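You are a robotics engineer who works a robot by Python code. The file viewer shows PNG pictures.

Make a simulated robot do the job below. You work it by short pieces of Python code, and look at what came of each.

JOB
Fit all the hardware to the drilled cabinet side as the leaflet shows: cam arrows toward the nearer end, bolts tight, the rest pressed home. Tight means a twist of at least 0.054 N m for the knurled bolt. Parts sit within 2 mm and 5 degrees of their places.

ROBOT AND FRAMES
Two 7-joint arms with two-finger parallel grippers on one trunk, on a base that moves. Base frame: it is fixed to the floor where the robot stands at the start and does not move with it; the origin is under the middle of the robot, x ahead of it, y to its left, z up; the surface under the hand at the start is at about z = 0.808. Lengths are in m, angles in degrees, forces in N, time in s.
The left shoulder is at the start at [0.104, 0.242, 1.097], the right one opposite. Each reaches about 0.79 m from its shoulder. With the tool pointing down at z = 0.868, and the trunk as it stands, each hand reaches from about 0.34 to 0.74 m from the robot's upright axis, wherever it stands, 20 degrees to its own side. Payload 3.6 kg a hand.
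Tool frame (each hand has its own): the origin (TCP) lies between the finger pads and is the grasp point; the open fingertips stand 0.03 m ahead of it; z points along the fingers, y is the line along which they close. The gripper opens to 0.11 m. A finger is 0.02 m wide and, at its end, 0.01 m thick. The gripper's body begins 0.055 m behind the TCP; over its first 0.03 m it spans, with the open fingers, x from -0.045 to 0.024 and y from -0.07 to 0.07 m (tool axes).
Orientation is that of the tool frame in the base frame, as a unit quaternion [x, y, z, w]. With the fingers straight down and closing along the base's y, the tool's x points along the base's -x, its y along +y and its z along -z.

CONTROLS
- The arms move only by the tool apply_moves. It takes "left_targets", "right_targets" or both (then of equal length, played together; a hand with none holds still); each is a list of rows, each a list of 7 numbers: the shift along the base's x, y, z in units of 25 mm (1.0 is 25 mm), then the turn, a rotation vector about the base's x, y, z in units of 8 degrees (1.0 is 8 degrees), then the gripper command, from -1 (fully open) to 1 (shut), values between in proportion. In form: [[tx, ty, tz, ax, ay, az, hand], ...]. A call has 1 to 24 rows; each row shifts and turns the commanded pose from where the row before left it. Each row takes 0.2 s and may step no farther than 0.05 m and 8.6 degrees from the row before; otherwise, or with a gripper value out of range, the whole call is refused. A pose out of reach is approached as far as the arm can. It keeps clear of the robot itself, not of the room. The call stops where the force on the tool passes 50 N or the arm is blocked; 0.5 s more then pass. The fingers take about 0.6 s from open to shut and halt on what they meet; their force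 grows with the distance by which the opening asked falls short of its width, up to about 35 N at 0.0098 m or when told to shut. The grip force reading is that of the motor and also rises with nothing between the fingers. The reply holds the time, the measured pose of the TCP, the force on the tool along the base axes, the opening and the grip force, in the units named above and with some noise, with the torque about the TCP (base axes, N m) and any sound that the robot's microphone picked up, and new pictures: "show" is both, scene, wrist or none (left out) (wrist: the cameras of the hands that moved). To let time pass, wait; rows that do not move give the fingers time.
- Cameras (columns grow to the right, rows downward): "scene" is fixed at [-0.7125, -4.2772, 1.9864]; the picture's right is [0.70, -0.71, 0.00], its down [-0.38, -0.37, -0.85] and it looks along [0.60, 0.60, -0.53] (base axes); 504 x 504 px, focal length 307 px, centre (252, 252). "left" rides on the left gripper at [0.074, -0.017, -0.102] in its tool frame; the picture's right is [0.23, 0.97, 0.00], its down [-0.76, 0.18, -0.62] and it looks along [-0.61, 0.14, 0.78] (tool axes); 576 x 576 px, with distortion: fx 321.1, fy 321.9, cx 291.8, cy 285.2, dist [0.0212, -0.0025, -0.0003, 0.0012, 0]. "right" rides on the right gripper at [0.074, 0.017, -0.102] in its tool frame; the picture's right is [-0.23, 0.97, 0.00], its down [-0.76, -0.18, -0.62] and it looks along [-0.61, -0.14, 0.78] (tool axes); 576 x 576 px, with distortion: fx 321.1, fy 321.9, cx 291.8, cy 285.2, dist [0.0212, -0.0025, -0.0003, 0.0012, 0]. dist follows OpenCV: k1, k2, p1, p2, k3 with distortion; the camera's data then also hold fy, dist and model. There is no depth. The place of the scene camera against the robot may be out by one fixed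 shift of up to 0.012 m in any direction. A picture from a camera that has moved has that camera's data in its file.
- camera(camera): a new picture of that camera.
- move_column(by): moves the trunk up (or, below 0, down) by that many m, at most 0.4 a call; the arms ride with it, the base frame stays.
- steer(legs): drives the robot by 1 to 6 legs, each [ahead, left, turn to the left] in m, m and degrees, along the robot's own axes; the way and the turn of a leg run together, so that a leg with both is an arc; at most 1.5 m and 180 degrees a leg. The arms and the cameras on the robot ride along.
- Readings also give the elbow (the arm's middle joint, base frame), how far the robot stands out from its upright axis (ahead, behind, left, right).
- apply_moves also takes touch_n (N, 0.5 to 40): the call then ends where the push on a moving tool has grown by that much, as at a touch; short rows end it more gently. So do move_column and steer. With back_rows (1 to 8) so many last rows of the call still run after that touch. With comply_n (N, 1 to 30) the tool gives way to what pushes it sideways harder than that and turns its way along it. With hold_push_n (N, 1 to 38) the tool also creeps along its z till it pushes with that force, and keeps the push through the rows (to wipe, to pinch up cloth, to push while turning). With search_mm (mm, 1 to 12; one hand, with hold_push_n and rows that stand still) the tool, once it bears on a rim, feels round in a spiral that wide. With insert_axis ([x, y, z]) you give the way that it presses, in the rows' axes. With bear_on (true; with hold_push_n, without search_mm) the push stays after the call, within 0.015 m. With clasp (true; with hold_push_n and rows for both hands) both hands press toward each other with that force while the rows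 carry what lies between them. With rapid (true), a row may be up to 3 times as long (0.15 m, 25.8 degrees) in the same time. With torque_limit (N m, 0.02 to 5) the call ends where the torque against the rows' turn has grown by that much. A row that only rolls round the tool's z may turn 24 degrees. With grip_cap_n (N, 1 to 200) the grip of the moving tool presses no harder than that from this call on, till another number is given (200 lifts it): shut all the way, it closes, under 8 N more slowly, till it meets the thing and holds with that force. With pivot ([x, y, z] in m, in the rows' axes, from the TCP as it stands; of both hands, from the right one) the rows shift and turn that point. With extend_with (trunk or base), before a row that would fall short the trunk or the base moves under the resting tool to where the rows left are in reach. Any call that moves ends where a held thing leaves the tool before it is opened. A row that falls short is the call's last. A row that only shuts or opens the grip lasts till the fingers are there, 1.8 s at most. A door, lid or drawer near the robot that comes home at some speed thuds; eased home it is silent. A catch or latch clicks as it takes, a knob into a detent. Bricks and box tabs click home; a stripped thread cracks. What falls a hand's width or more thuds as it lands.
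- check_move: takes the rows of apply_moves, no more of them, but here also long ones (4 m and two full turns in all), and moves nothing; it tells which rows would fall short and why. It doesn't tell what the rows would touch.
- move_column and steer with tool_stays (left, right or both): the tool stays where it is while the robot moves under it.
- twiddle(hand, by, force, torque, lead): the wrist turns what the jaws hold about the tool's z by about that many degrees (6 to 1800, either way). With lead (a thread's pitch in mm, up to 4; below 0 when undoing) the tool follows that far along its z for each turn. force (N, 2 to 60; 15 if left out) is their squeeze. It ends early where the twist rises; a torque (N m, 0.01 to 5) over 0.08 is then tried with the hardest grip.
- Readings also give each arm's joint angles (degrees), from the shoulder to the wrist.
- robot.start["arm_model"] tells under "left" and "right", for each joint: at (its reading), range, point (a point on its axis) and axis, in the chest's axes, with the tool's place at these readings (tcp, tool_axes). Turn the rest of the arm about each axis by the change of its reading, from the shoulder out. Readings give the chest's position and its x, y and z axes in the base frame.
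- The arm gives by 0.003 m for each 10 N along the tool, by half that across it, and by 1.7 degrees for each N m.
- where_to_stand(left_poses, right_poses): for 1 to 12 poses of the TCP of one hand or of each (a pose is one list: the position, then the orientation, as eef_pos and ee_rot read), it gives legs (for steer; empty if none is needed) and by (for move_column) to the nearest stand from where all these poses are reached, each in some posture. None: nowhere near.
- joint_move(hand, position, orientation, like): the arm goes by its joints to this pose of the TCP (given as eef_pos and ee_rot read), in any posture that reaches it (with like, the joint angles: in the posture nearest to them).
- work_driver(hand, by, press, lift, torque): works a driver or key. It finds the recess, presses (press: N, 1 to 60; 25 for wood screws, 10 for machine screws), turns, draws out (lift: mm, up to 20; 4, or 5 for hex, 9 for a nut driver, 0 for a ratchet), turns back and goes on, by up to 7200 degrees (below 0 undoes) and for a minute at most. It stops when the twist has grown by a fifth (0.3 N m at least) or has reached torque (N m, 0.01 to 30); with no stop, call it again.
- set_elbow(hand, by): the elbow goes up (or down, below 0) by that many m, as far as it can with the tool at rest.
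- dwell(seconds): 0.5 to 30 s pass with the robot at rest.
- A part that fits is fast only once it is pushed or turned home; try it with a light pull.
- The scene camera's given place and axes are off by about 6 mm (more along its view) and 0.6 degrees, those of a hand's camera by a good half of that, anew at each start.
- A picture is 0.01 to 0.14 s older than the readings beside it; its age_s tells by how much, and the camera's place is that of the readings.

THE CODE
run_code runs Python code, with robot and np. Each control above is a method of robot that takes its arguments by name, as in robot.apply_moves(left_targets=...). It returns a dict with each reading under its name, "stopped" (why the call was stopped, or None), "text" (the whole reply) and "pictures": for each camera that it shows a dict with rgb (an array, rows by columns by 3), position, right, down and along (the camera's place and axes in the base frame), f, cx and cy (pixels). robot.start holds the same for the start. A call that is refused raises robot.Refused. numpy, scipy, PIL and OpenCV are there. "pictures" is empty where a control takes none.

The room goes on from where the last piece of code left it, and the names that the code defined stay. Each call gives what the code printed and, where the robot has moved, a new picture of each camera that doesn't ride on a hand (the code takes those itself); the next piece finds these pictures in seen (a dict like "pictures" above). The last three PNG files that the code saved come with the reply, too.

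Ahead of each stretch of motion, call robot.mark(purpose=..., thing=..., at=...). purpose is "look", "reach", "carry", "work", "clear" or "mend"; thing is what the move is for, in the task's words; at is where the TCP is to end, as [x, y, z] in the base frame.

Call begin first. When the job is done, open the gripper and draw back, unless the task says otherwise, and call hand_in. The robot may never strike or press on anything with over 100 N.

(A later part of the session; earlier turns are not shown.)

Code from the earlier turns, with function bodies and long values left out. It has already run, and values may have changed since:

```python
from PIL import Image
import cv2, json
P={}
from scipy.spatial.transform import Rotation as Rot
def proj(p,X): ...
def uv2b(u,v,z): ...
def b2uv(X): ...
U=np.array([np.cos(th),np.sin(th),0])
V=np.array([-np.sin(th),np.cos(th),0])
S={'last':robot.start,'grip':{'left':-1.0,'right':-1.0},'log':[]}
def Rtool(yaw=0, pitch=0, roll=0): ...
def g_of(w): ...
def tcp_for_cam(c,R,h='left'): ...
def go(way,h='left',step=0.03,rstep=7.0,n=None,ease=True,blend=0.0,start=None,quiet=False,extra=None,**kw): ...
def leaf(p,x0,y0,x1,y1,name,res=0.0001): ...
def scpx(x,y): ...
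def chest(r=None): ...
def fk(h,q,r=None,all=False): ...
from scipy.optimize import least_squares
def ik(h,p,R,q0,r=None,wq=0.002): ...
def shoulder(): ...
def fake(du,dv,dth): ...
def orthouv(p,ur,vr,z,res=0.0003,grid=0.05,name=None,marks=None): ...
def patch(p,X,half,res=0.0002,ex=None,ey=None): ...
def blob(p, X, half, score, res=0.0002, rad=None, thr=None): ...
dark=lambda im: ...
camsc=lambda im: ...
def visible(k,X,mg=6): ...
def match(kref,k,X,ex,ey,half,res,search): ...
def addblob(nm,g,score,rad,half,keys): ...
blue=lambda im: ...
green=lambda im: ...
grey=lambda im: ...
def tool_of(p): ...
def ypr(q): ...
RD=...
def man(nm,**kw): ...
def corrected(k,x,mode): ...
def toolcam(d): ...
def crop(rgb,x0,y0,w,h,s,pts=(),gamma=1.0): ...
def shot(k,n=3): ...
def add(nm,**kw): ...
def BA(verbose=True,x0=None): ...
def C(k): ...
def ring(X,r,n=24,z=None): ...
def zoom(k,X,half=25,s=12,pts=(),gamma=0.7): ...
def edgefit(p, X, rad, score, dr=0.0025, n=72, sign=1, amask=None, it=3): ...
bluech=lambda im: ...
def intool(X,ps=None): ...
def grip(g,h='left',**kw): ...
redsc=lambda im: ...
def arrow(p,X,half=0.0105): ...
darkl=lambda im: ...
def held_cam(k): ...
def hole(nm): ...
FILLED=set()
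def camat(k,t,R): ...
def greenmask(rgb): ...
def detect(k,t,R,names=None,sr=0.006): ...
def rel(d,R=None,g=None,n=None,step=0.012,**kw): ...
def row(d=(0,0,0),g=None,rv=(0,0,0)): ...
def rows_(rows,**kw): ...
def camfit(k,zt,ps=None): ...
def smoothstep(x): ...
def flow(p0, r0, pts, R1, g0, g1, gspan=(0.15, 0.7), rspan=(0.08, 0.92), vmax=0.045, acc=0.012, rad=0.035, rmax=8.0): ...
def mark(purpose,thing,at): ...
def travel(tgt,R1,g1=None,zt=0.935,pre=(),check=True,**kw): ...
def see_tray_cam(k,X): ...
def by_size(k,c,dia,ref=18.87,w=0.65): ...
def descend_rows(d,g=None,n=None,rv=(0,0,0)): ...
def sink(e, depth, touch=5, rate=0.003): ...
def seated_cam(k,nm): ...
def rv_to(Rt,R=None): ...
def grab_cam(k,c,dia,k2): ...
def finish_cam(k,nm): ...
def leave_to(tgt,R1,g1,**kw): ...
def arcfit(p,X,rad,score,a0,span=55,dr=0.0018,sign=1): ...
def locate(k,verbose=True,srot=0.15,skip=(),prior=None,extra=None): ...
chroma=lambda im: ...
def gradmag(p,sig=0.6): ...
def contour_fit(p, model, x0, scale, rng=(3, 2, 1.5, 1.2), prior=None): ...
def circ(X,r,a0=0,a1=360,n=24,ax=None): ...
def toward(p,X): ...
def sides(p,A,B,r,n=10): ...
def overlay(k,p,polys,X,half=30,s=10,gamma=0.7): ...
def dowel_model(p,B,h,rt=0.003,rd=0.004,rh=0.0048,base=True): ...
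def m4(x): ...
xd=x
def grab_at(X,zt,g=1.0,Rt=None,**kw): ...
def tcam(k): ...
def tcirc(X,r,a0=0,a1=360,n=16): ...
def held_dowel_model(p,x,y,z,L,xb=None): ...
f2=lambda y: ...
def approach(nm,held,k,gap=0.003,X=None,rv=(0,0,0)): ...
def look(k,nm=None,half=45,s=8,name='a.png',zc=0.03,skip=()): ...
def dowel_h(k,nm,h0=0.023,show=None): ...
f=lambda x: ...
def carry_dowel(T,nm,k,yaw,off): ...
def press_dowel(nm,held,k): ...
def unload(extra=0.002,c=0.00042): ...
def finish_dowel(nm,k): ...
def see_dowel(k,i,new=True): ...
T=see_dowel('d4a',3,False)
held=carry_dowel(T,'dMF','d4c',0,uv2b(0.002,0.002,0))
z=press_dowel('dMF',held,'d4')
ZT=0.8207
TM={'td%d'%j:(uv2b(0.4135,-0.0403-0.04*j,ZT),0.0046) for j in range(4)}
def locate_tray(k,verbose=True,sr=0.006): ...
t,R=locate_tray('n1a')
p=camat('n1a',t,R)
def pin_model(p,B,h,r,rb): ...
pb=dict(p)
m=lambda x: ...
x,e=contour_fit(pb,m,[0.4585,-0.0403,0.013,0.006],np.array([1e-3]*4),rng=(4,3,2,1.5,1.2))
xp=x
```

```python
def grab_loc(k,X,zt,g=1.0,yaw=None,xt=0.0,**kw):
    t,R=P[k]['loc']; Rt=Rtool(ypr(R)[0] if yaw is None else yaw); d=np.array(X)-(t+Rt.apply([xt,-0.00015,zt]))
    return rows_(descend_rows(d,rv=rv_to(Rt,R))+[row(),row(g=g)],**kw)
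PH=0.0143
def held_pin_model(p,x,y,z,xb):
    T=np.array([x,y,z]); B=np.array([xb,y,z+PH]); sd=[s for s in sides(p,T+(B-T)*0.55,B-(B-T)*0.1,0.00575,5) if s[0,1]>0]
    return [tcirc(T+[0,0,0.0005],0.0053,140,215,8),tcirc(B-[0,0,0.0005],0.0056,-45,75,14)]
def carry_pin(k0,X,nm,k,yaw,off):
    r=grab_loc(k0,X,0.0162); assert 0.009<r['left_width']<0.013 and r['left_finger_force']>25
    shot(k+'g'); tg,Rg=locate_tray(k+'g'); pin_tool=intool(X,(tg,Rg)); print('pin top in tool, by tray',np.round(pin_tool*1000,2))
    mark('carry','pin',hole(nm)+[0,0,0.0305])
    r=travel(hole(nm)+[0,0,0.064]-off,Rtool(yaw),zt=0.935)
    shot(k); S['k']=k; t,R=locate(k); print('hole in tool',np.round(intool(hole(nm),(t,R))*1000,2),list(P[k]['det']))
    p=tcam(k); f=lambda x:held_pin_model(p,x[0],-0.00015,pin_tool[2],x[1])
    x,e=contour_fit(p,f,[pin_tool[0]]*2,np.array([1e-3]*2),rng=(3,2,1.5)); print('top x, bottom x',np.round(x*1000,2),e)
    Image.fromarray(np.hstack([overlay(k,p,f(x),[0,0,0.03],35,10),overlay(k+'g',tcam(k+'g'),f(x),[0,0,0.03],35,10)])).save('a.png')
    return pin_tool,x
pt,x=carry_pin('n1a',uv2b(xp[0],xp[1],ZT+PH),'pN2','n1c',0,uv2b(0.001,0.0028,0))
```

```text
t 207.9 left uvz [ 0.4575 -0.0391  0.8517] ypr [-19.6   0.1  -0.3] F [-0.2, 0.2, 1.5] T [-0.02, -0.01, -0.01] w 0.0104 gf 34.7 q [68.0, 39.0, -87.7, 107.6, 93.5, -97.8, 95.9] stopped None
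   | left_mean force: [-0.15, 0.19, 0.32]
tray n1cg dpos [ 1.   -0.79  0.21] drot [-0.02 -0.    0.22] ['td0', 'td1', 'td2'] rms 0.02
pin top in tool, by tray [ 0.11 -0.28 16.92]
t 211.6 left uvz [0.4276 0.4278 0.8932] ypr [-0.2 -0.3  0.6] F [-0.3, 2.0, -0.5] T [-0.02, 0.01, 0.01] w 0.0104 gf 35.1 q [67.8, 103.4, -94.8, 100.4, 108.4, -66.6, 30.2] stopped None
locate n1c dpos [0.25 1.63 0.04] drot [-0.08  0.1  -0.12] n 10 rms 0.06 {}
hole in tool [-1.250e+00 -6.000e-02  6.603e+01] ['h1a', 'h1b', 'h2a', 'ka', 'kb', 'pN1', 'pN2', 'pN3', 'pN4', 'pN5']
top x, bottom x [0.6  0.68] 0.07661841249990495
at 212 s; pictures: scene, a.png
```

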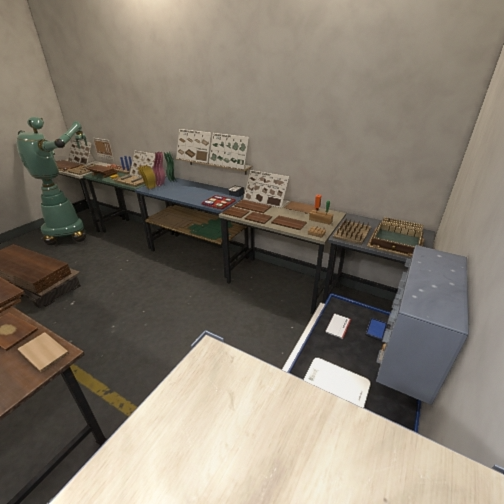

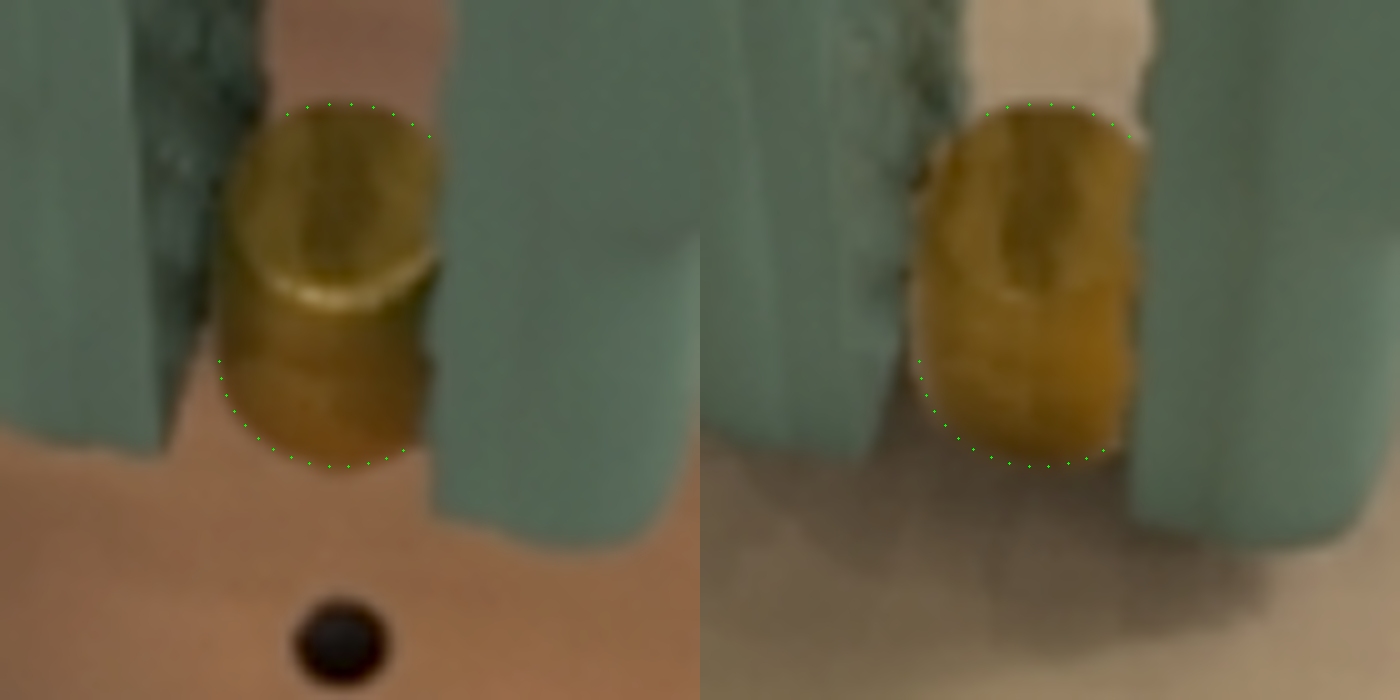

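```python
def level_rv(yaw=None):
    t,R=P[S['k']]['loc']; return rv_to(Rtool(ypr(R)[0] if yaw is None else yaw),R)
held=np.array([0.00062,-0.00015,0.0392])
e=approach('pN2',held,'n1d',gap=0.0035,rv=level_rv())
mark('work','pin',hole('pN2')+[0,0,0.031])
r=sink(e,-e[2]+0.009,touch=4,rate=0.002)
t,R=look('n1e','pN2',40,10,zc=0.03,name='b.png')
```

```text
t 212.7 left uvz [0.4301 0.4267 0.8678] ypr [-0.2  0.2 -0. ] F [0.0, -0.1, 0.4] T [-0.01, 0.0, 0.02] w 0.0104 gf 34.7 q [66.5, 100.6, -97.5, 97.3, 107.7, -61.1, 27.6] stopped None
locate n1d dpos [0.29 2.48 1.63] drot [-0.05  0.09  0.01] n 8 rms 0.06 {}
left to go [-1.2   1.02 -3.03]
t 215.1 left uvz [0.4281 0.4287 0.8574] ypr [-0.2  0.2 -0. ] F [-0.1, 0.2, 0.8] T [-0.02, -0.01, -0.03] w 0.0104 gf 34.8 q [65.6, 99.6, -98.6, 96.2, 107.1, -58.8, 26.7] stopped stopped in row 8 (left hand): the force on the tool changed by as much as was asked; the commanded pose now lies on the row's line, as far along as the tool got
   | stopped in row 8 (left hand): the force on the tool changed by as much as was asked; the commanded pose now lies on the row's line, as far along as the tool got
locate n1e dpos [0.89 1.79 1.21] drot [-0.05  0.11 -0.02] n 8 rms 0.07 {}
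hole in tool [ 0.46 -0.43 31.41]
at 215 s; pictures: scene, b.png
```

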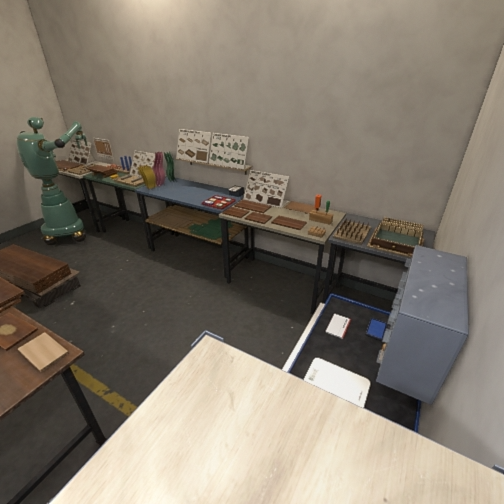

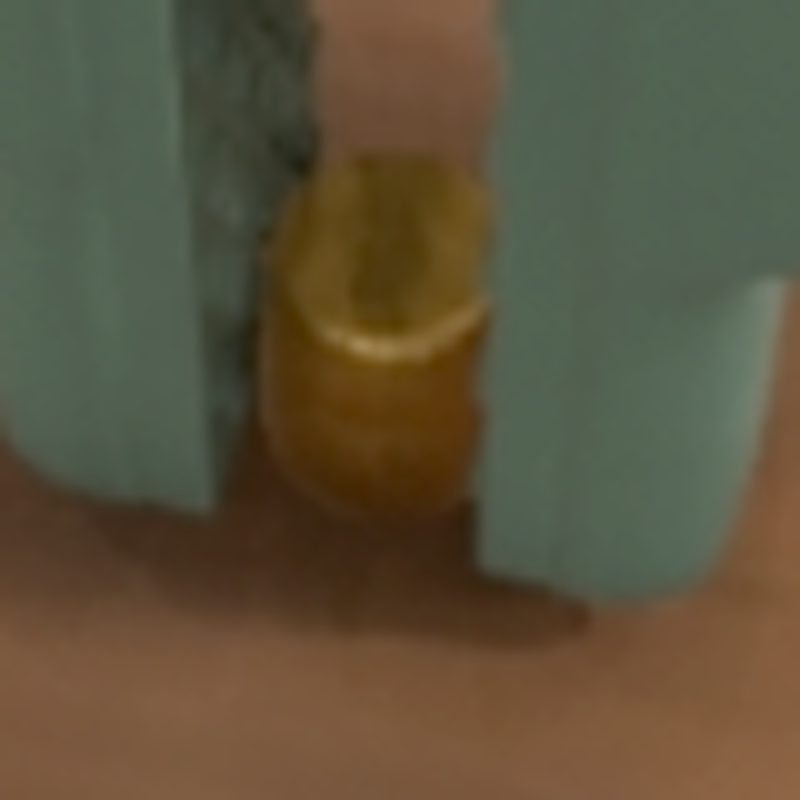

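```python
r=rows_([row()]*6,hold_push_n=18)
t,R=look('n1f','pN2',40,10,zc=0.03,name='b.png')
r=rows_(unload(0.0003,0.0004)+[row((0,0,0.0007))]*2+[row()]*3)
t,R=look('n1g','pN2',40,10,zc=0.03,name='c.png')
```

```text
t 216.4 left uvz [0.4279 0.4285 0.8574] ypr [-0.1  0.6  0. ] F [0.8, 0.6, 18.5] T [0.0, 0.08, 0.02] w 0.0104 gf 34.9 q [65.4, 99.6, -98.7, 96.2, 106.7, -57.9, 26.6] stopped None
   | left_mean force: [-0.29, -0.12, 14.53]
locate n1f dpos [0.94 1.85 1.12] drot [ 0.05  0.08 -0.04] n 8 rms 0.06 {}
hole in tool [ 0.47 -0.44 31.32]
t 217.7 left uvz [0.428  0.4275 0.8595] ypr [-0.2  0.4 -0.3] F [0.2, -2.0, -1.0] T [-0.07, -0.05, -0.02] w 0.0104 gf 34.6 q [65.4, 100.0, -98.2, 96.6, 107.1, -58.7, 26.7] stopped None
   | left_mean force: [0.55, -1.23, -0.63]
locate n1g dpos [0.78 3.11 0.89] drot [0.12 0.12 0.03] n 8 rms 0.06 {}
hole in tool [ 0.33 -0.49 33.19]
at 218 s; pictures: scene, b.png, c.png
```

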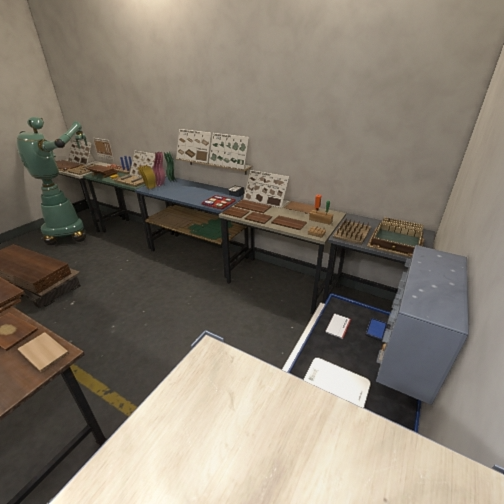

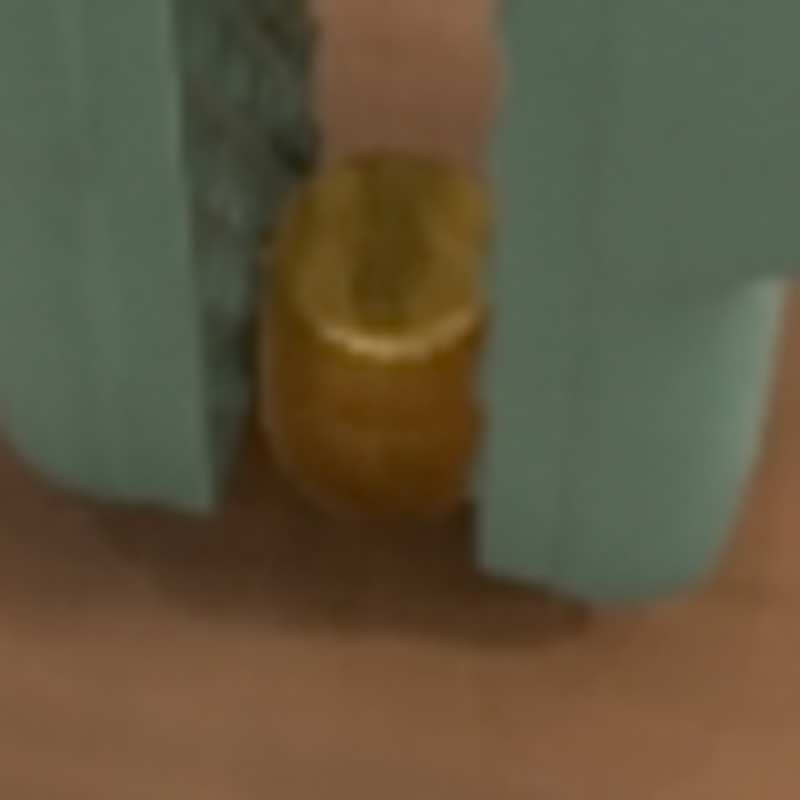

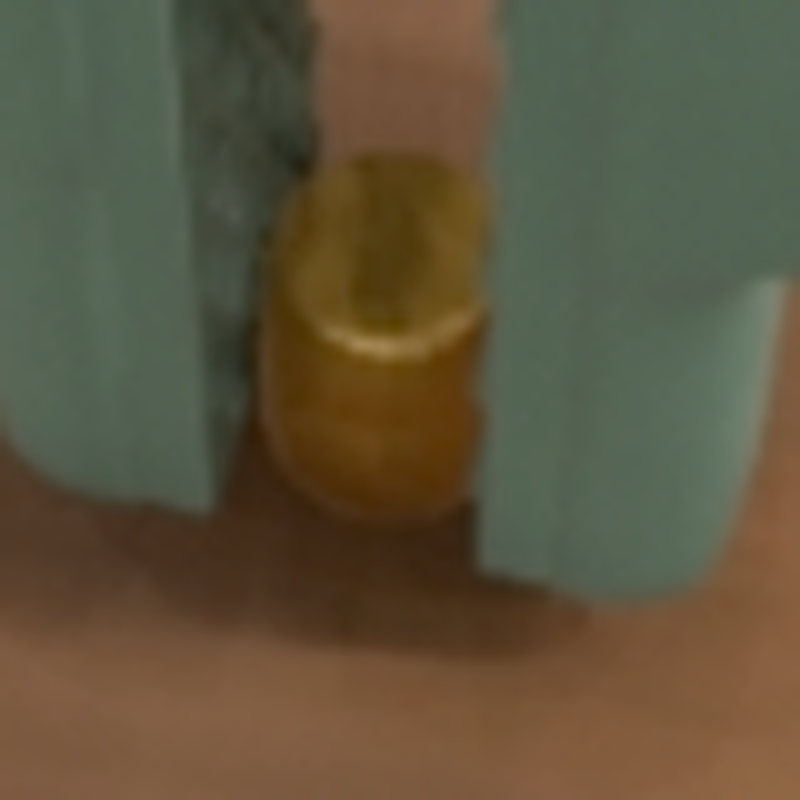

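```python
def pin_seat(k,nm):
    t,R=P[k]['loc']; p=camat(k,t,R); pb=dict(p); pb['rgb']=np.repeat(np.clip(255*(p['rgb'][...,2:3]/(p['rgb'][...,0:1]+10.))**2*2,0,255),3,2)
    m=lambda x:pin_model(p,hole(nm)+uv2b(0,x[1],x[0]) if abs(ypr(R)[0])<45 else hole(nm)+uv2b(x[1],0,x[0]),0.01448,0.00589,0.0057)
    x,e=contour_fit(pb,m,[0,0],np.array([1e-3]*2),rng=(3,2,1.5)); print('pin lift, side',np.round(x*1000,2),round(e,2))
    Image.fromarray(overlay(k,p,m([0,0]),hole(nm)+[0,0,0.007],30,10)).save('c.png')
def see_pin(k,j):
    shot(k); t,R=locate_tray(k); p=camat(k,t,R)
    pb=dict(p); pb['rgb']=np.repeat(np.clip(255*(p['rgb'][...,2:3]/(p['rgb'][...,0:1]+10.))**2,0,255),3,2)
    m=lambda x:pin_model(p,uv2b(x[0],x[1],ZT),xp[2],xp[3],xp[3]-0.0002)
    x,e=contour_fit(pb,m,[xp[0],xp[1]-0.04*j],np.array([1e-3]*2),rng=(3,2,1.5,1.2)); X=uv2b(x[0],x[1],ZT+PH)
    print(np.round(x*1000,2),round(e,2),'in tool',np.round(intool(X,(t,R))*1000,2))
    Image.fromarray(overlay(k,p,m(x),X,25,8)).save('b.png'); assert np.abs(intool(X,(t,R))[:2]).max()<0.005
    return X
r=rows_([row((0,0,-0.0018))]*2+[row(),row(g=g_of(0.021))])
FILLED.add('pN2'); t,R=look('n1h','pN2',40,10,name='c.png'); pin_seat('n1h','pN2')
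mark('reach','pin',uv2b(0.4585,-0.080,0.852))
r=travel(uv2b(0.4580,-0.0800,0.880),Rtool(-20),g_of(0.024),zt=0.925)
X=see_pin('n2a',1)
pt,x=carry_pin('n2a',X,'pN5','n2c',0,uv2b(0.0015,0.0025,0))
```

```text
t 218.8 left uvz [0.4275 0.4297 0.8563] ypr [-0.2  0.5 -0.1] F [0.8, -0.3, 0.1] T [-0.03, -0.02, 0.01] w 0.0211 gf 0.0 q [65.1, 99.7, -98.5, 96.4, 106.6, -57.9, 26.7] stopped None
   | left_mean force: [0.24, -0.41, 1.02]
locate n1h dpos [1.23 1.21 0.77] drot [0.05 0.1  0.01] n 7 rms 0.06 {}
hole in tool [ 0.27 -0.9  29.87]
pin lift, side [0.26 0.57] 0.34
t 222.7 left uvz [ 0.4594 -0.0839  0.8799] ypr [-20.   -0.2  -0.2] F [-0.2, 0.2, -0.9] T [0.01, -0.01, 0.01] w 0.0237 gf 0.1 q [72.6, 32.0, -87.9, 104.6, 99.4, -102.1, 100.5] stopped None
tray n2a dpos [0.82 0.95 1.06] drot [ 0.07 -0.    0.16] ['td0', 'td1', 'td2', 'td3'] rms 0.04
[458.06 -80.22] 0.19 in tool [ 2.75  1.99 45.97]
t 224.7 left uvz [ 0.4569 -0.0786  0.8508] ypr [-20.1   0.1   0.2] F [0.0, -0.8, 1.2] T [-0.03, -0.04, 0.02] w 0.0101 gf 34.9 q [69.0, 31.7, -88.6, 102.6, 94.2, -99.2, 98.3] stopped None
   | left_mean force: [0.2, -0.36, 0.13]
tray n2cg dpos [ 0.94 -0.43 -0.06] drot [ 0.   -0.01  0.29] ['td0', 'td1', 'td2', 'td3'] rms 0.04
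pin top in tool, by tray [-0.57 -1.15 15.74]
t 228.1 left uvz [0.427  0.3313 0.8908] ypr [0.1 0.1 0.2] F [0.4, 0.4, -1.9] T [0.01, -0.01, 0.01] w 0.0101 gf 34.8 q [63.8, 99.5, -89.4, 115.0, 99.3, -69.1, 53.0] stopped None
locate n2c dpos [1.81 2.39 0.52] drot [-0.08  0.22  0.09] n 11 rms 0.07 {}
hole in tool [4.000e-02 1.000e-01 6.412e+01] ['bN', 'r1F', 'h1b', 'h2a', 'h2b', 'ka', 'kb', 'pN1', 'pN3', 'pN4', 'pN5']
top x, bottom x [-1.14 -0.96] 0.10534072644498658
at 228 s; pictures: scene, c.png, b.png, a.png
```

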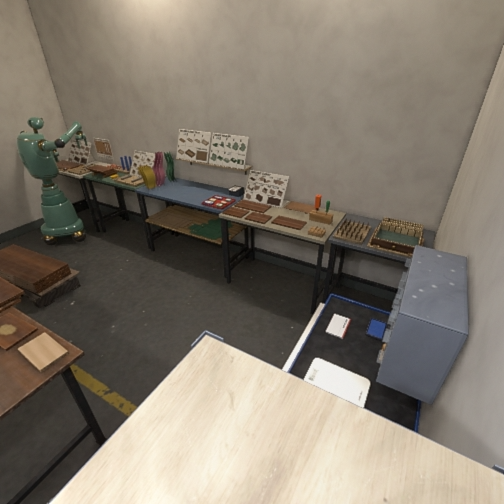

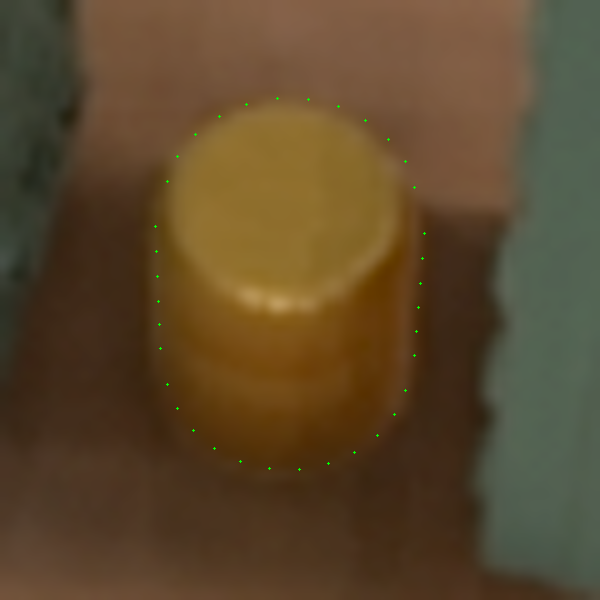

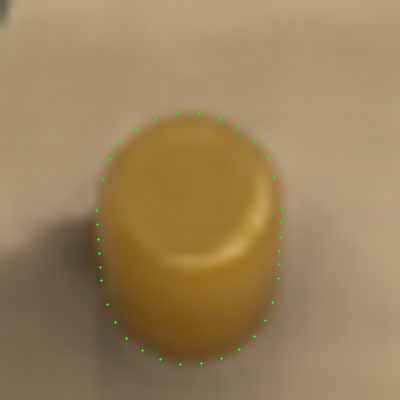

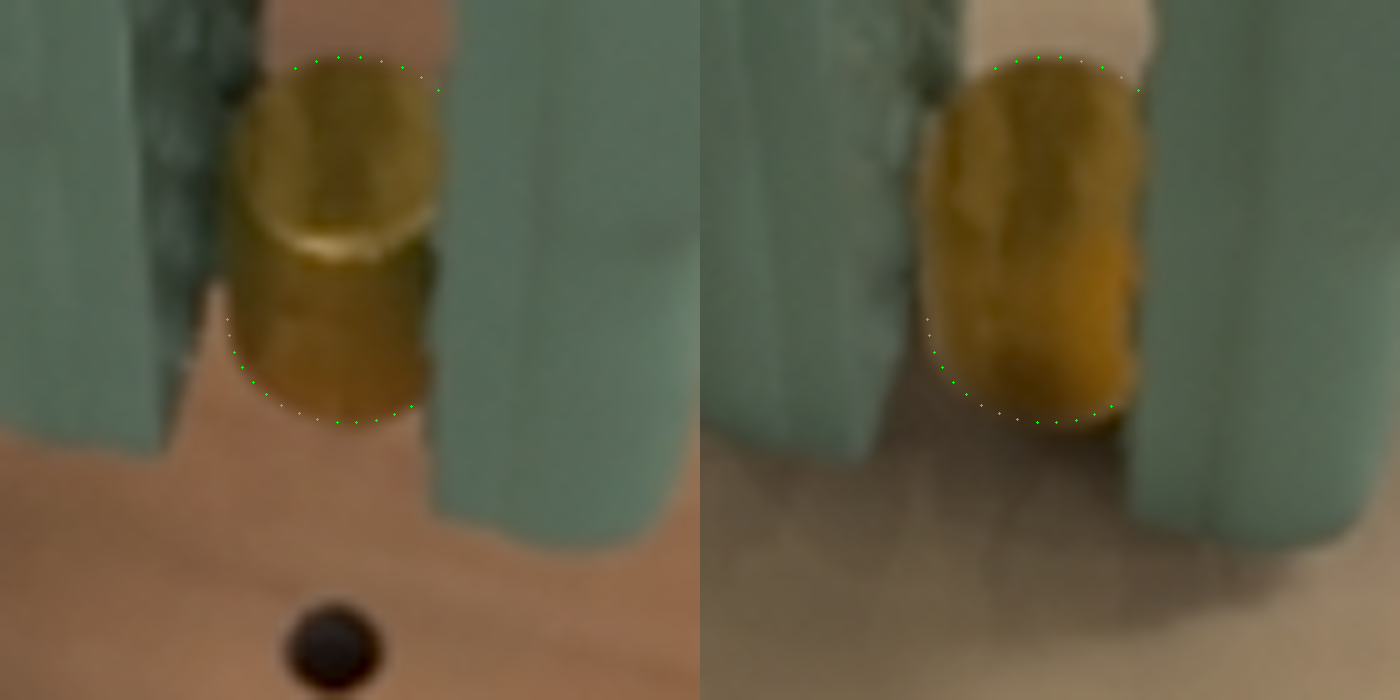

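```python
def held_pin_model(p,z,x):
    T=np.array([x[0],x[1],z]); B=np.array([x[2],x[3],z+PH]); sd=[s for s in sides(p,T+(B-T)*0.7,B-(B-T)*0.1,0.00575,4) if s[0,1]>0]
    return [tcirc(T+[0,0,0.0005],0.0053,140,225,10),tcirc(T+[0,0,0.0003],0.0052,-35,70,10),tcirc(B-[0,0,0.0005],0.0056,-45,80,16)]
def fit_pin(k,z,x0):
    p=tcam(k); f=lambda x:held_pin_model(p,z,x); del_=lambda x:[f(x)[0],f(x)[2]]
    x,e=contour_fit(p,del_,[x0,-0.00015,x0,-0.00015],np.array([1e-3]*4),rng=(2.5,2,1.5),prior=(np.array([x0,-0.00015,x0,-0.00015]),np.array([0.003,0.0002,0.003,0.001])))
    tip=x[2:]+(x[2:]-x[:2])*0.4; print(k,'top xy, bottom xy',np.round(x*1000,2),round(e,2),'tip',np.round(tip*1000,2))
    return np.array([tip[0],tip[1],z+PH+0.008]),overlay(k,p,del_(x),[0,0,0.024],30,12)
h1,im1=fit_pin('n1c',0.0169,0.0006); held,im2=fit_pin('n2c',0.01574,-0.001)
Image.fromarray(np.hstack([im1,im2])).save('a.png')
```

```text
n1c top xy, bottom xy [ 0.6  -0.11  0.69 -0.12] 0.09 tip [ 0.72 -0.13]
n2c top xy, bottom xy [-1.1  -0.08 -0.91 -0.24] 0.11 tip [-0.84 -0.3 ]
at 228 s; pictures: a.png
```

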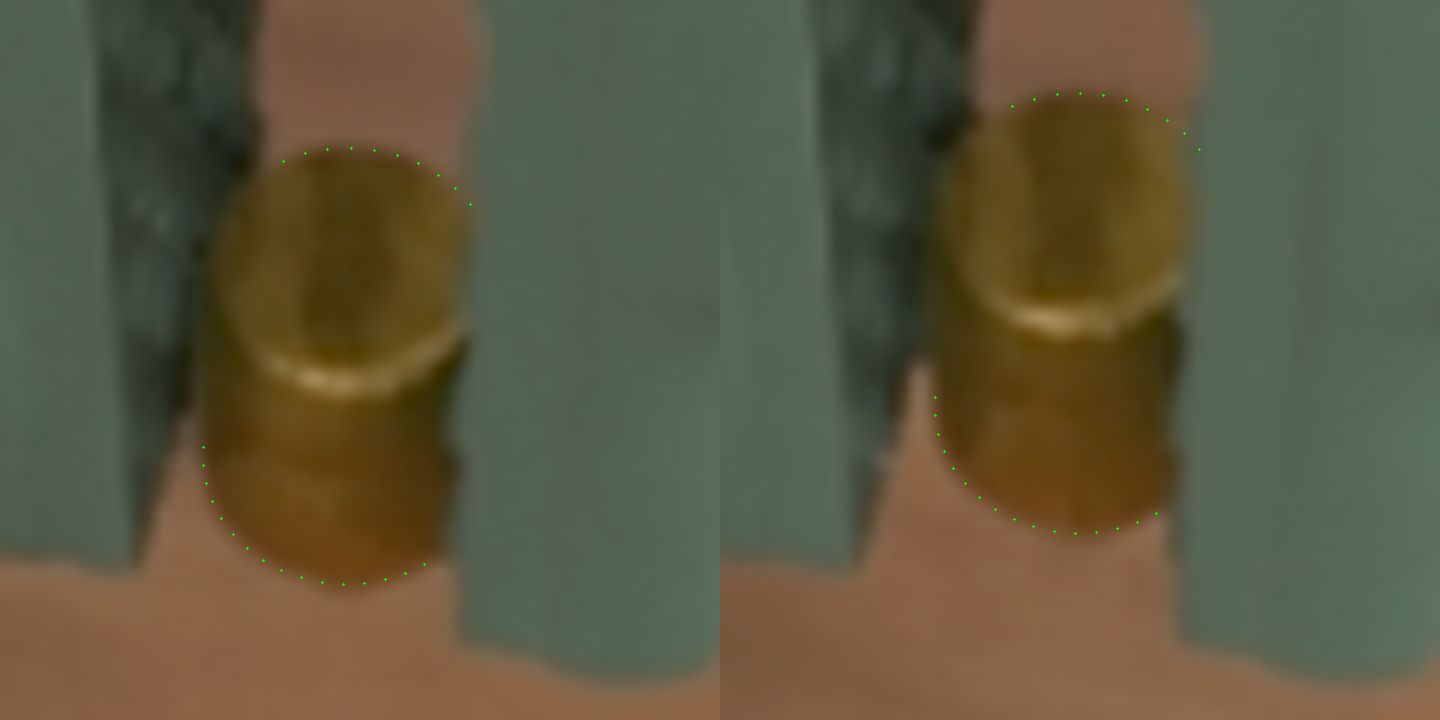

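```python
def press_pin(nm,held,k):
    e=approach(nm,held,k+'d',gap=0.0035,rv=level_rv())
    mark('work','pin',hole(nm)+[0,0,0.031])
    r=sink(e,-e[2]+0.0085,touch=7,rate=0.003)
    t,R=look(k+'e',nm,40,10,zc=0.03,name='b.png'); gap=intool(hole(nm),(t,R))[2]-(held[2]-0.008); print('shoulder gap',round(gap*1000,2))
    if gap>0.002: return False
    r=rows_([row()]*5,hold_push_n=16)
    r=rows_(unload(0.0,0.0004)+[row(g=g_of(0.021))])
    FILLED.add(nm); look(k+'h',nm,40,10,name='c.png'); pin_seat(k+'h',nm); return True
def carry_pin(k0,X,nm,k,yaw,off):
    r=grab_loc(k0,X,0.0162); assert 0.009<r['left_width']<0.013 and r['left_finger_force']>25
    shot(k+'g'); tg,Rg=locate_tray(k+'g'); pin_tool=intool(X,(tg,Rg)); print('pin top in tool, by tray',np.round(pin_tool*1000,2))
    mark('carry','pin',hole(nm)+[0,0,0.0305])
    r=travel(hole(nm)+[0,0,0.060]-off,Rtool(yaw),zt=0.935)
    shot(k); S['k']=k; t,R=locate(k); print('hole in tool',np.round(intool(hole(nm),(t,R))*1000,2),list(P[k]['det']))
    held,im=fit_pin(k,pin_tool[2],pin_tool[0]); Image.fromarray(im).save('a.png'); return held
if press_pin('pN5',held,'n2'):
    mark('reach','pin',uv2b(0.4585,-0.120,0.852))
    r=travel(uv2b(0.4578,-0.1195,0.880),Rtool(-20),g_of(0.024),zt=0.925)
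    X=see_pin('n3a',2)
    held=carry_pin('n3a',X,'pF2','n3c',0,uv2b(0.001,0.003,0))
```

```text
t 229.4 left uvz [0.4256 0.3327 0.8676] ypr [ 0.2  0.4 -0.4] F [-0.6, -0.4, -0.5] T [-0.03, 0.01, 0.01] w 0.0101 gf 35.0 q [61.9, 97.5, -91.7, 112.8, 96.2, -63.9, 51.8] stopped None
locate n2d dpos [1.53 1.82 1.12] drot [ 0.02  0.09 -0.01] n 9 rms 0.07 {}
left to go [ 0.47  0.05 -3.49]
t 230.7 left uvz [0.4254 0.332  0.8567] ypr [ 0.2  0.4 -0.4] F [-0.5, 0.5, -0.6] T [0.0, 0.01, 0.04] w 0.0101 gf 34.6 q [61.1, 96.2, -92.5, 111.6, 94.9, -62.1, 51.6] stopped None
locate n2e dpos [2.07 2.27 1.07] drot [-0.01  0.08 -0.01] n 8 rms 0.08 {}
hole in tool [-0.99 -0.06 30.57]
shoulder gap 0.53
t 231.8 left uvz [0.4253 0.3318 0.8564] ypr [ 0.2  0.6 -0.2] F [-3.0, 0.7, 16.8] T [0.02, 0.08, -0.02] w 0.0101 gf 35.3 q [60.9, 96.0, -92.4, 111.4, 94.6, -61.9, 51.8] stopped None
   | left_mean force: [-1.82, 0.35, 13.98]
t 232.7 left uvz [0.4258 0.3329 0.8569] ypr [ 0.2  0.3 -0.4] F [0.1, 0.0, -0.7] T [-0.03, 0.04, 0.02] w 0.0213 gf 0.0 q [60.8, 96.2, -92.2, 111.5, 95.0, -62.2, 51.7] stopped None
locate n2h dpos [1.83 1.81 0.92] drot [ 0.09  0.09 -0.03] n 8 rms 0.06 {}
hole in tool [-0.92 -0.6  30.62]
pin lift, side [-0.78  0.51] 0.23
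t 236.2 left uvz [ 0.4576 -0.1214  0.8802] ypr [-20.    0.1   0.2] F [0.1, -0.2, 0.6] T [0.0, 0.0, -0.03] w 0.0234 gf 0.0 q [71.8, 24.9, -86.8, 99.0, 99.3, -104.6, 102.7] stopped None
tray n3a dpos [ 0.8   0.74 -0.2 ] drot [ 0.09 -0.02  0.15] ['td0', 'td1', 'td2', 'td3'] rms 0.04
[ 458.18 -120.22] 0.12 in tool [ 0.43  0.09 45.  ]
t 237.9 left uvz [ 0.4572 -0.1198  0.8506] ypr [-20.1  -0.3  -0. ] F [0.5, 0.6, 0.4] T [0.02, -0.01, 0.02] w 0.0104 gf 34.7 q [68.4, 24.3, -86.9, 95.7, 95.2, -101.3, 99.0] stopped None
   | left_mean force: [0.11, 0.03, -0.08]
tray n3cg dpos [1.73 0.07 0.78] drot [ 0.05 -0.    0.31] ['td0', 'td1', 'td2', 'td3'] rms 0.02
pin top in tool, by tray [ 0.46 -0.69 16.38]
t 241.9 left uvz [0.5689 0.4281 0.8884] ypr [ 0.1  0.1 -0.1] F [0.4, -0.5, 0.2] T [0.04, -0.01, -0.01] w 0.0104 gf 35.1 q [59.4, 78.6, -71.8, 65.7, 115.2, -83.1, 25.3] stopped None
locate n3c dpos [0.38 3.48 0.08] drot [-0.01  0.    0.06] n 5 rms 0.01 {}
hole in tool [ 0.75 -1.48 61.29] ['pF1', 'pF2', 'pF3', 'pF4', 'pF5']
n3c top xy, bottom xy [ 0.32 -0.2   0.25 -0.05] 0.08 tip [0.22 0.01]
at 242 s; pictures: scene, c.png, b.png, a.png
```

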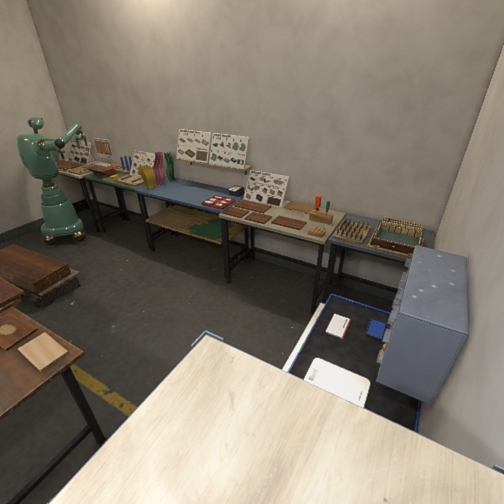

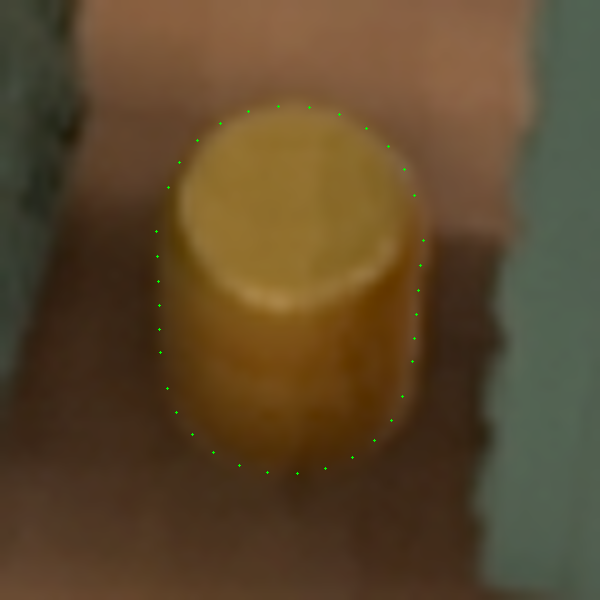

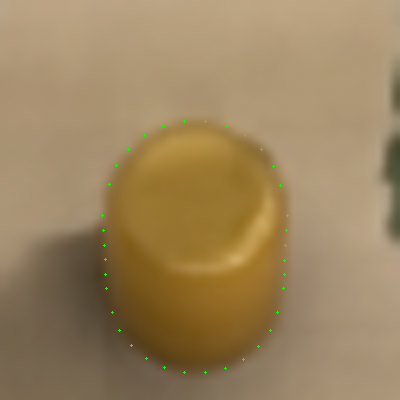

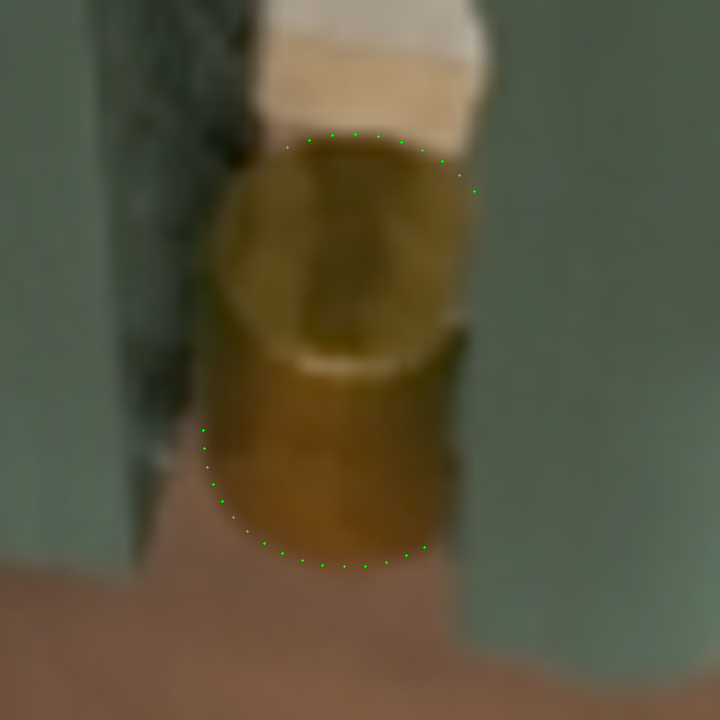

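```python
print(b2uv(S['last']['left_elbow']))
if press_pin('pF2',held,'n3'):
    mark('reach','pin',uv2b(0.4585,-0.160,0.852))
    r=travel(uv2b(0.4575,-0.1600,0.880),Rtool(-20),g_of(0.024),zt=0.925)
    X=see_pin('n4a',3)
    held=carry_pin('n4a',X,'pF5','n4c',0,uv2b(0.001,0.003,0)); print(b2uv(S['last']['left_elbow']))
```

```text
[0.29646991 0.40520914 1.1757    ]
t 242.9 left uvz [0.5685 0.4268 0.8685] ypr [ 0.1  0.1 -0.1] F [-0.1, -0.9, -0.4] T [0.01, 0.02, -0.03] w 0.0104 gf 34.9 q [57.5, 76.9, -72.2, 64.0, 114.5, -80.1, 23.9] stopped None
locate n3d dpos [0.12 2.14 0.55] drot [-0.04  0.    0.1 ] n 4 rms 0.02 {}
left to go [ 0.13  1.16 -3.16]
t 244.2 left uvz [0.5676 0.4264 0.8569] ypr [ 0.1  0.1 -0.1] F [0.0, 0.3, 1.9] T [-0.03, 0.0, -0.02] w 0.0104 gf 34.6 q [56.4, 75.8, -72.3, 62.2, 114.2, -78.4, 22.5] stopped None
locate n3e dpos [0.92 3.52 1.09] drot [-0.   -0.01  0.07] n 4 rms 0.03 {}
hole in tool [-0.05  0.12 30.79]
shoulder gap 0.11
t 245.4 left uvz [0.5677 0.4264 0.8568] ypr [ 0.2  0.3 -0. ] F [-1.7, 0.2, 16.0] T [-0.04, 0.11, 0.0] w 0.0104 gf 34.9 q [56.3, 75.4, -72.1, 61.5, 114.2, -78.4, 22.1] stopped None
   | left_mean force: [-1.09, -0.03, 13.59]
t 246.1 left uvz [0.567  0.4263 0.8572] ypr [ 0.2  0.2 -0. ] F [0.1, -0.6, 0.8] T [0.01, -0.01, 0.02] w 0.0216 gf 0.1 q [56.2, 75.8, -72.2, 62.6, 113.9, -78.4, 22.8] stopped None
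locate n3h dpos [1.3  3.05 0.04] drot [ 0.   -0.01 -0.03] n 4 rms 0.02 {}
hole in tool [-0.17  0.68 30.04]
pin lift, side [1.06 0.16] 0.45
t 250.4 left uvz [ 0.4587 -0.1602  0.8791] ypr [-20.   -0.3  -0. ] F [-0.4, -0.2, -0.3] T [0.02, -0.03, -0.01] w 0.0238 gf 0.1 q [71.1, 17.9, -84.6, 92.1, 99.9, -107.0, 103.0] stopped None
tray n4a dpos [1.46 0.31 0.9 ] drot [ 0.04 -0.01  0.14] ['td1', 'td2', 'td3'] rms 0.04
[ 458.11 -160.32] 0.2 in tool [ 1.48 -1.11 45.  ]
t 252.0 left uvz [ 0.4563 -0.1591  0.8495] ypr [-20.    0.1  -0.3] F [0.0, 0.0, -0.5] T [0.0, 0.05, 0.01] w 0.0105 gf 35.0 q [67.7, 17.3, -85.0, 89.7, 94.7, -103.5, 100.0] stopped None
   | left_mean force: [0.05, 0.15, 0.1]
tray n4cg dpos [ 1.89 -0.53  0.89] drot [0.05 0.   0.11] ['td1', 'td2', 'td3'] rms 0.05
pin top in tool, by tray [-0.15 -0.57 15.39]
t 255.9 left uvz [0.5676 0.3307 0.8891] ypr [-0.1  0.1  0.2] F [0.3, -0.3, 0.1] T [-0.02, -0.01, -0.03] w 0.0105 gf 35.2 q [60.0, 77.0, -71.3, 82.9, 108.5, -85.4, 45.8] stopped None
locate n4c dpos [1.4  3.7  0.16] drot [ 0.09 -0.01 -0.03] n 5 rms 0.04 {}
hole in tool [ 0.54 -0.77 62.06] ['bF', 'pF1', 'pF3', 'pF4', 'pF5']
n4c top xy, bottom xy [-0.13 -0.13 -0.12 -0.1 ] 0.09 tip [-0.12 -0.09]
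[0.3027181  0.40191975 1.1707    ]
at 256 s; pictures: scene, c.png, b.png, a.png
```

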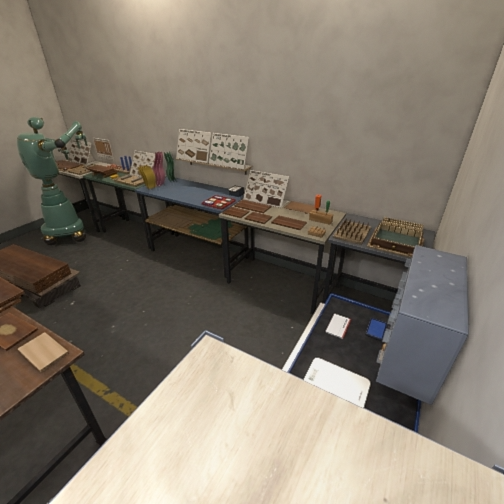

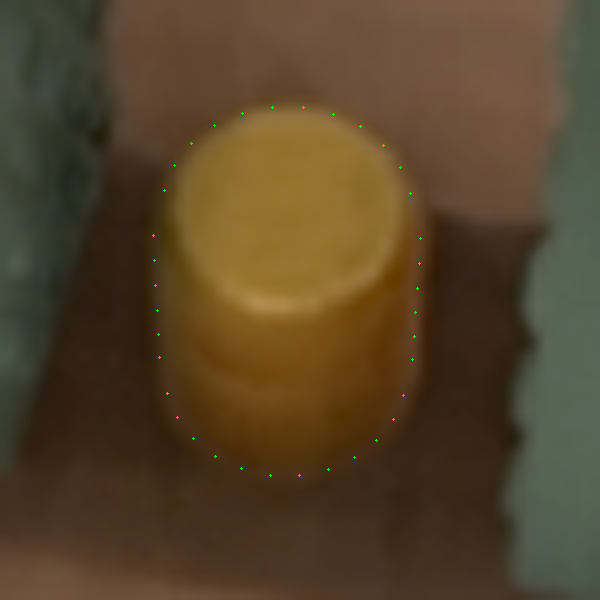

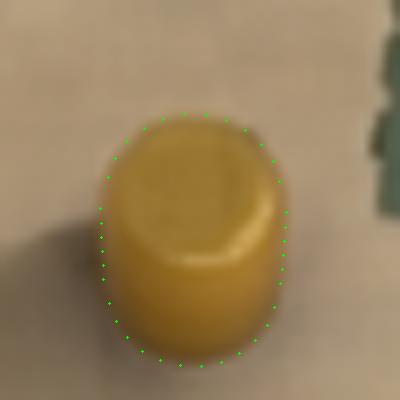

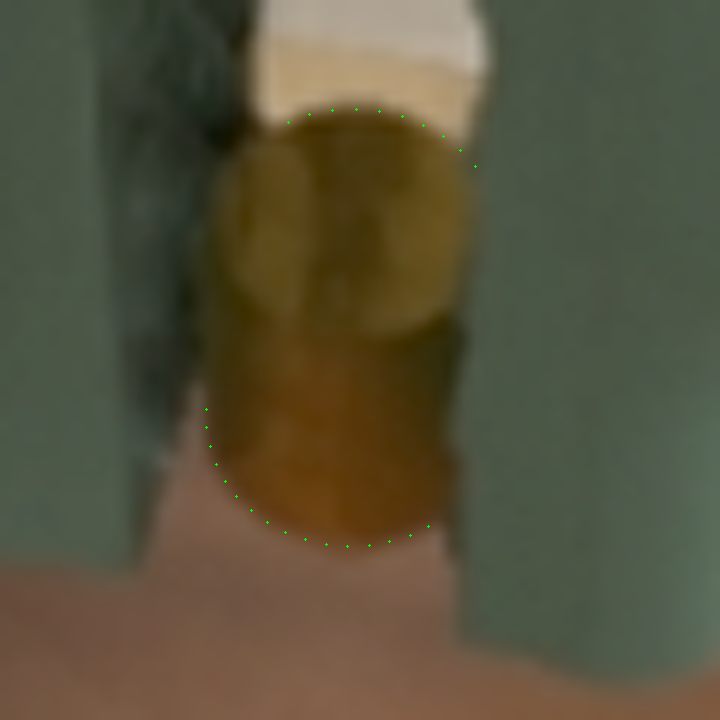

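```python
if press_pin('pF5',held,'n4'):
    mark('reach','knurled bolt',uv2b(0.377,-0.211,0.852))
    r=travel(uv2b(0.3762,-0.2110,0.895),Rtool(-20),g_of(0.028),zt=0.93)
    shot('b1a'); t,R=locate_tray('b1a')
    Image.fromarray(crop(P['b1a']['rgb'],0,0,576,400,2,(),0.8)[::-1,::-1]).save('a.png')
    Image.fromarray(zoom('b1a',uv2b(0.377,-0.211,0.838),35,14)).save('b.png')
```

```text
t 256.9 left uvz [0.5674 0.3308 0.8692] ypr [-0.2 -0.  -0.1] F [0.5, -0.8, 0.9] T [0.03, 0.03, 0.0] w 0.0105 gf 35.2 q [58.0, 75.4, -71.7, 80.7, 107.5, -82.3, 43.8] stopped None
locate n4d dpos [ 1.56  2.64 -0.54] drot [-0.03 -0.01  0.06] n 4 rms 0.03 {}
left to go [-0.48  0.74 -3.77]
t 258.4 left uvz [0.5677 0.3306 0.856 ] ypr [-0.2 -0.  -0.1] F [-0.6, -1.7, 3.0] T [-0.02, 0.07, 0.02] w 0.0105 gf 35.3 q [56.8, 74.5, -71.9, 79.3, 106.6, -80.3, 42.6] stopped None
locate n4e dpos [0.51 3.51 0.61] drot [-0.02  0.01  0.04] n 4 rms 0.05 {}
hole in tool [-0.43 -0.07 29.41]
shoulder gap -0.28
t 259.6 left uvz [0.5677 0.3306 0.856 ] ypr [-0.1  0.1 -0. ] F [-1.6, -1.0, 17.4] T [-0.05, 0.06, 0.03] w 0.0105 gf 34.6 q [56.6, 74.4, -71.8, 79.0, 106.5, -80.1, 42.3] stopped None
   | left_mean force: [-2.05, -0.67, 13.5]
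t 260.3 left uvz [0.568  0.3304 0.8558] ypr [-0.2  0.1 -0. ] F [1.1, -0.8, 0.5] T [-0.02, -0.03, 0.04] w 0.0214 gf 0.0 q [56.7, 74.5, -71.8, 79.5, 106.4, -80.4, 42.8] stopped None
locate n4h dpos [0.37 3.62 0.43] drot [0.02 0.   0.06] n 4 rms 0.04 {}
hole in tool [-0.24 -0.06 29.03]
pin lift, side [0.65 0.4 ] 0.32
t 264.4 left uvz [ 0.3738 -0.2103  0.8951] ypr [-20.   -0.    0.1] F [0.8, 0.4, 0.1] T [0.02, -0.02, 0.04] w 0.0272 gf 0.0 q [72.2, 8.1, -88.5, 97.8, 102.1, -111.5, 120.9] stopped None
tray b1a dpos [ 0.99 -0.49  1.28] drot [ 0.03 -0.02  0.01] ['td1', 'td2', 'td3'] rms 0.05
at 264 s; pictures: scene, c.png, a.png, b.png
```

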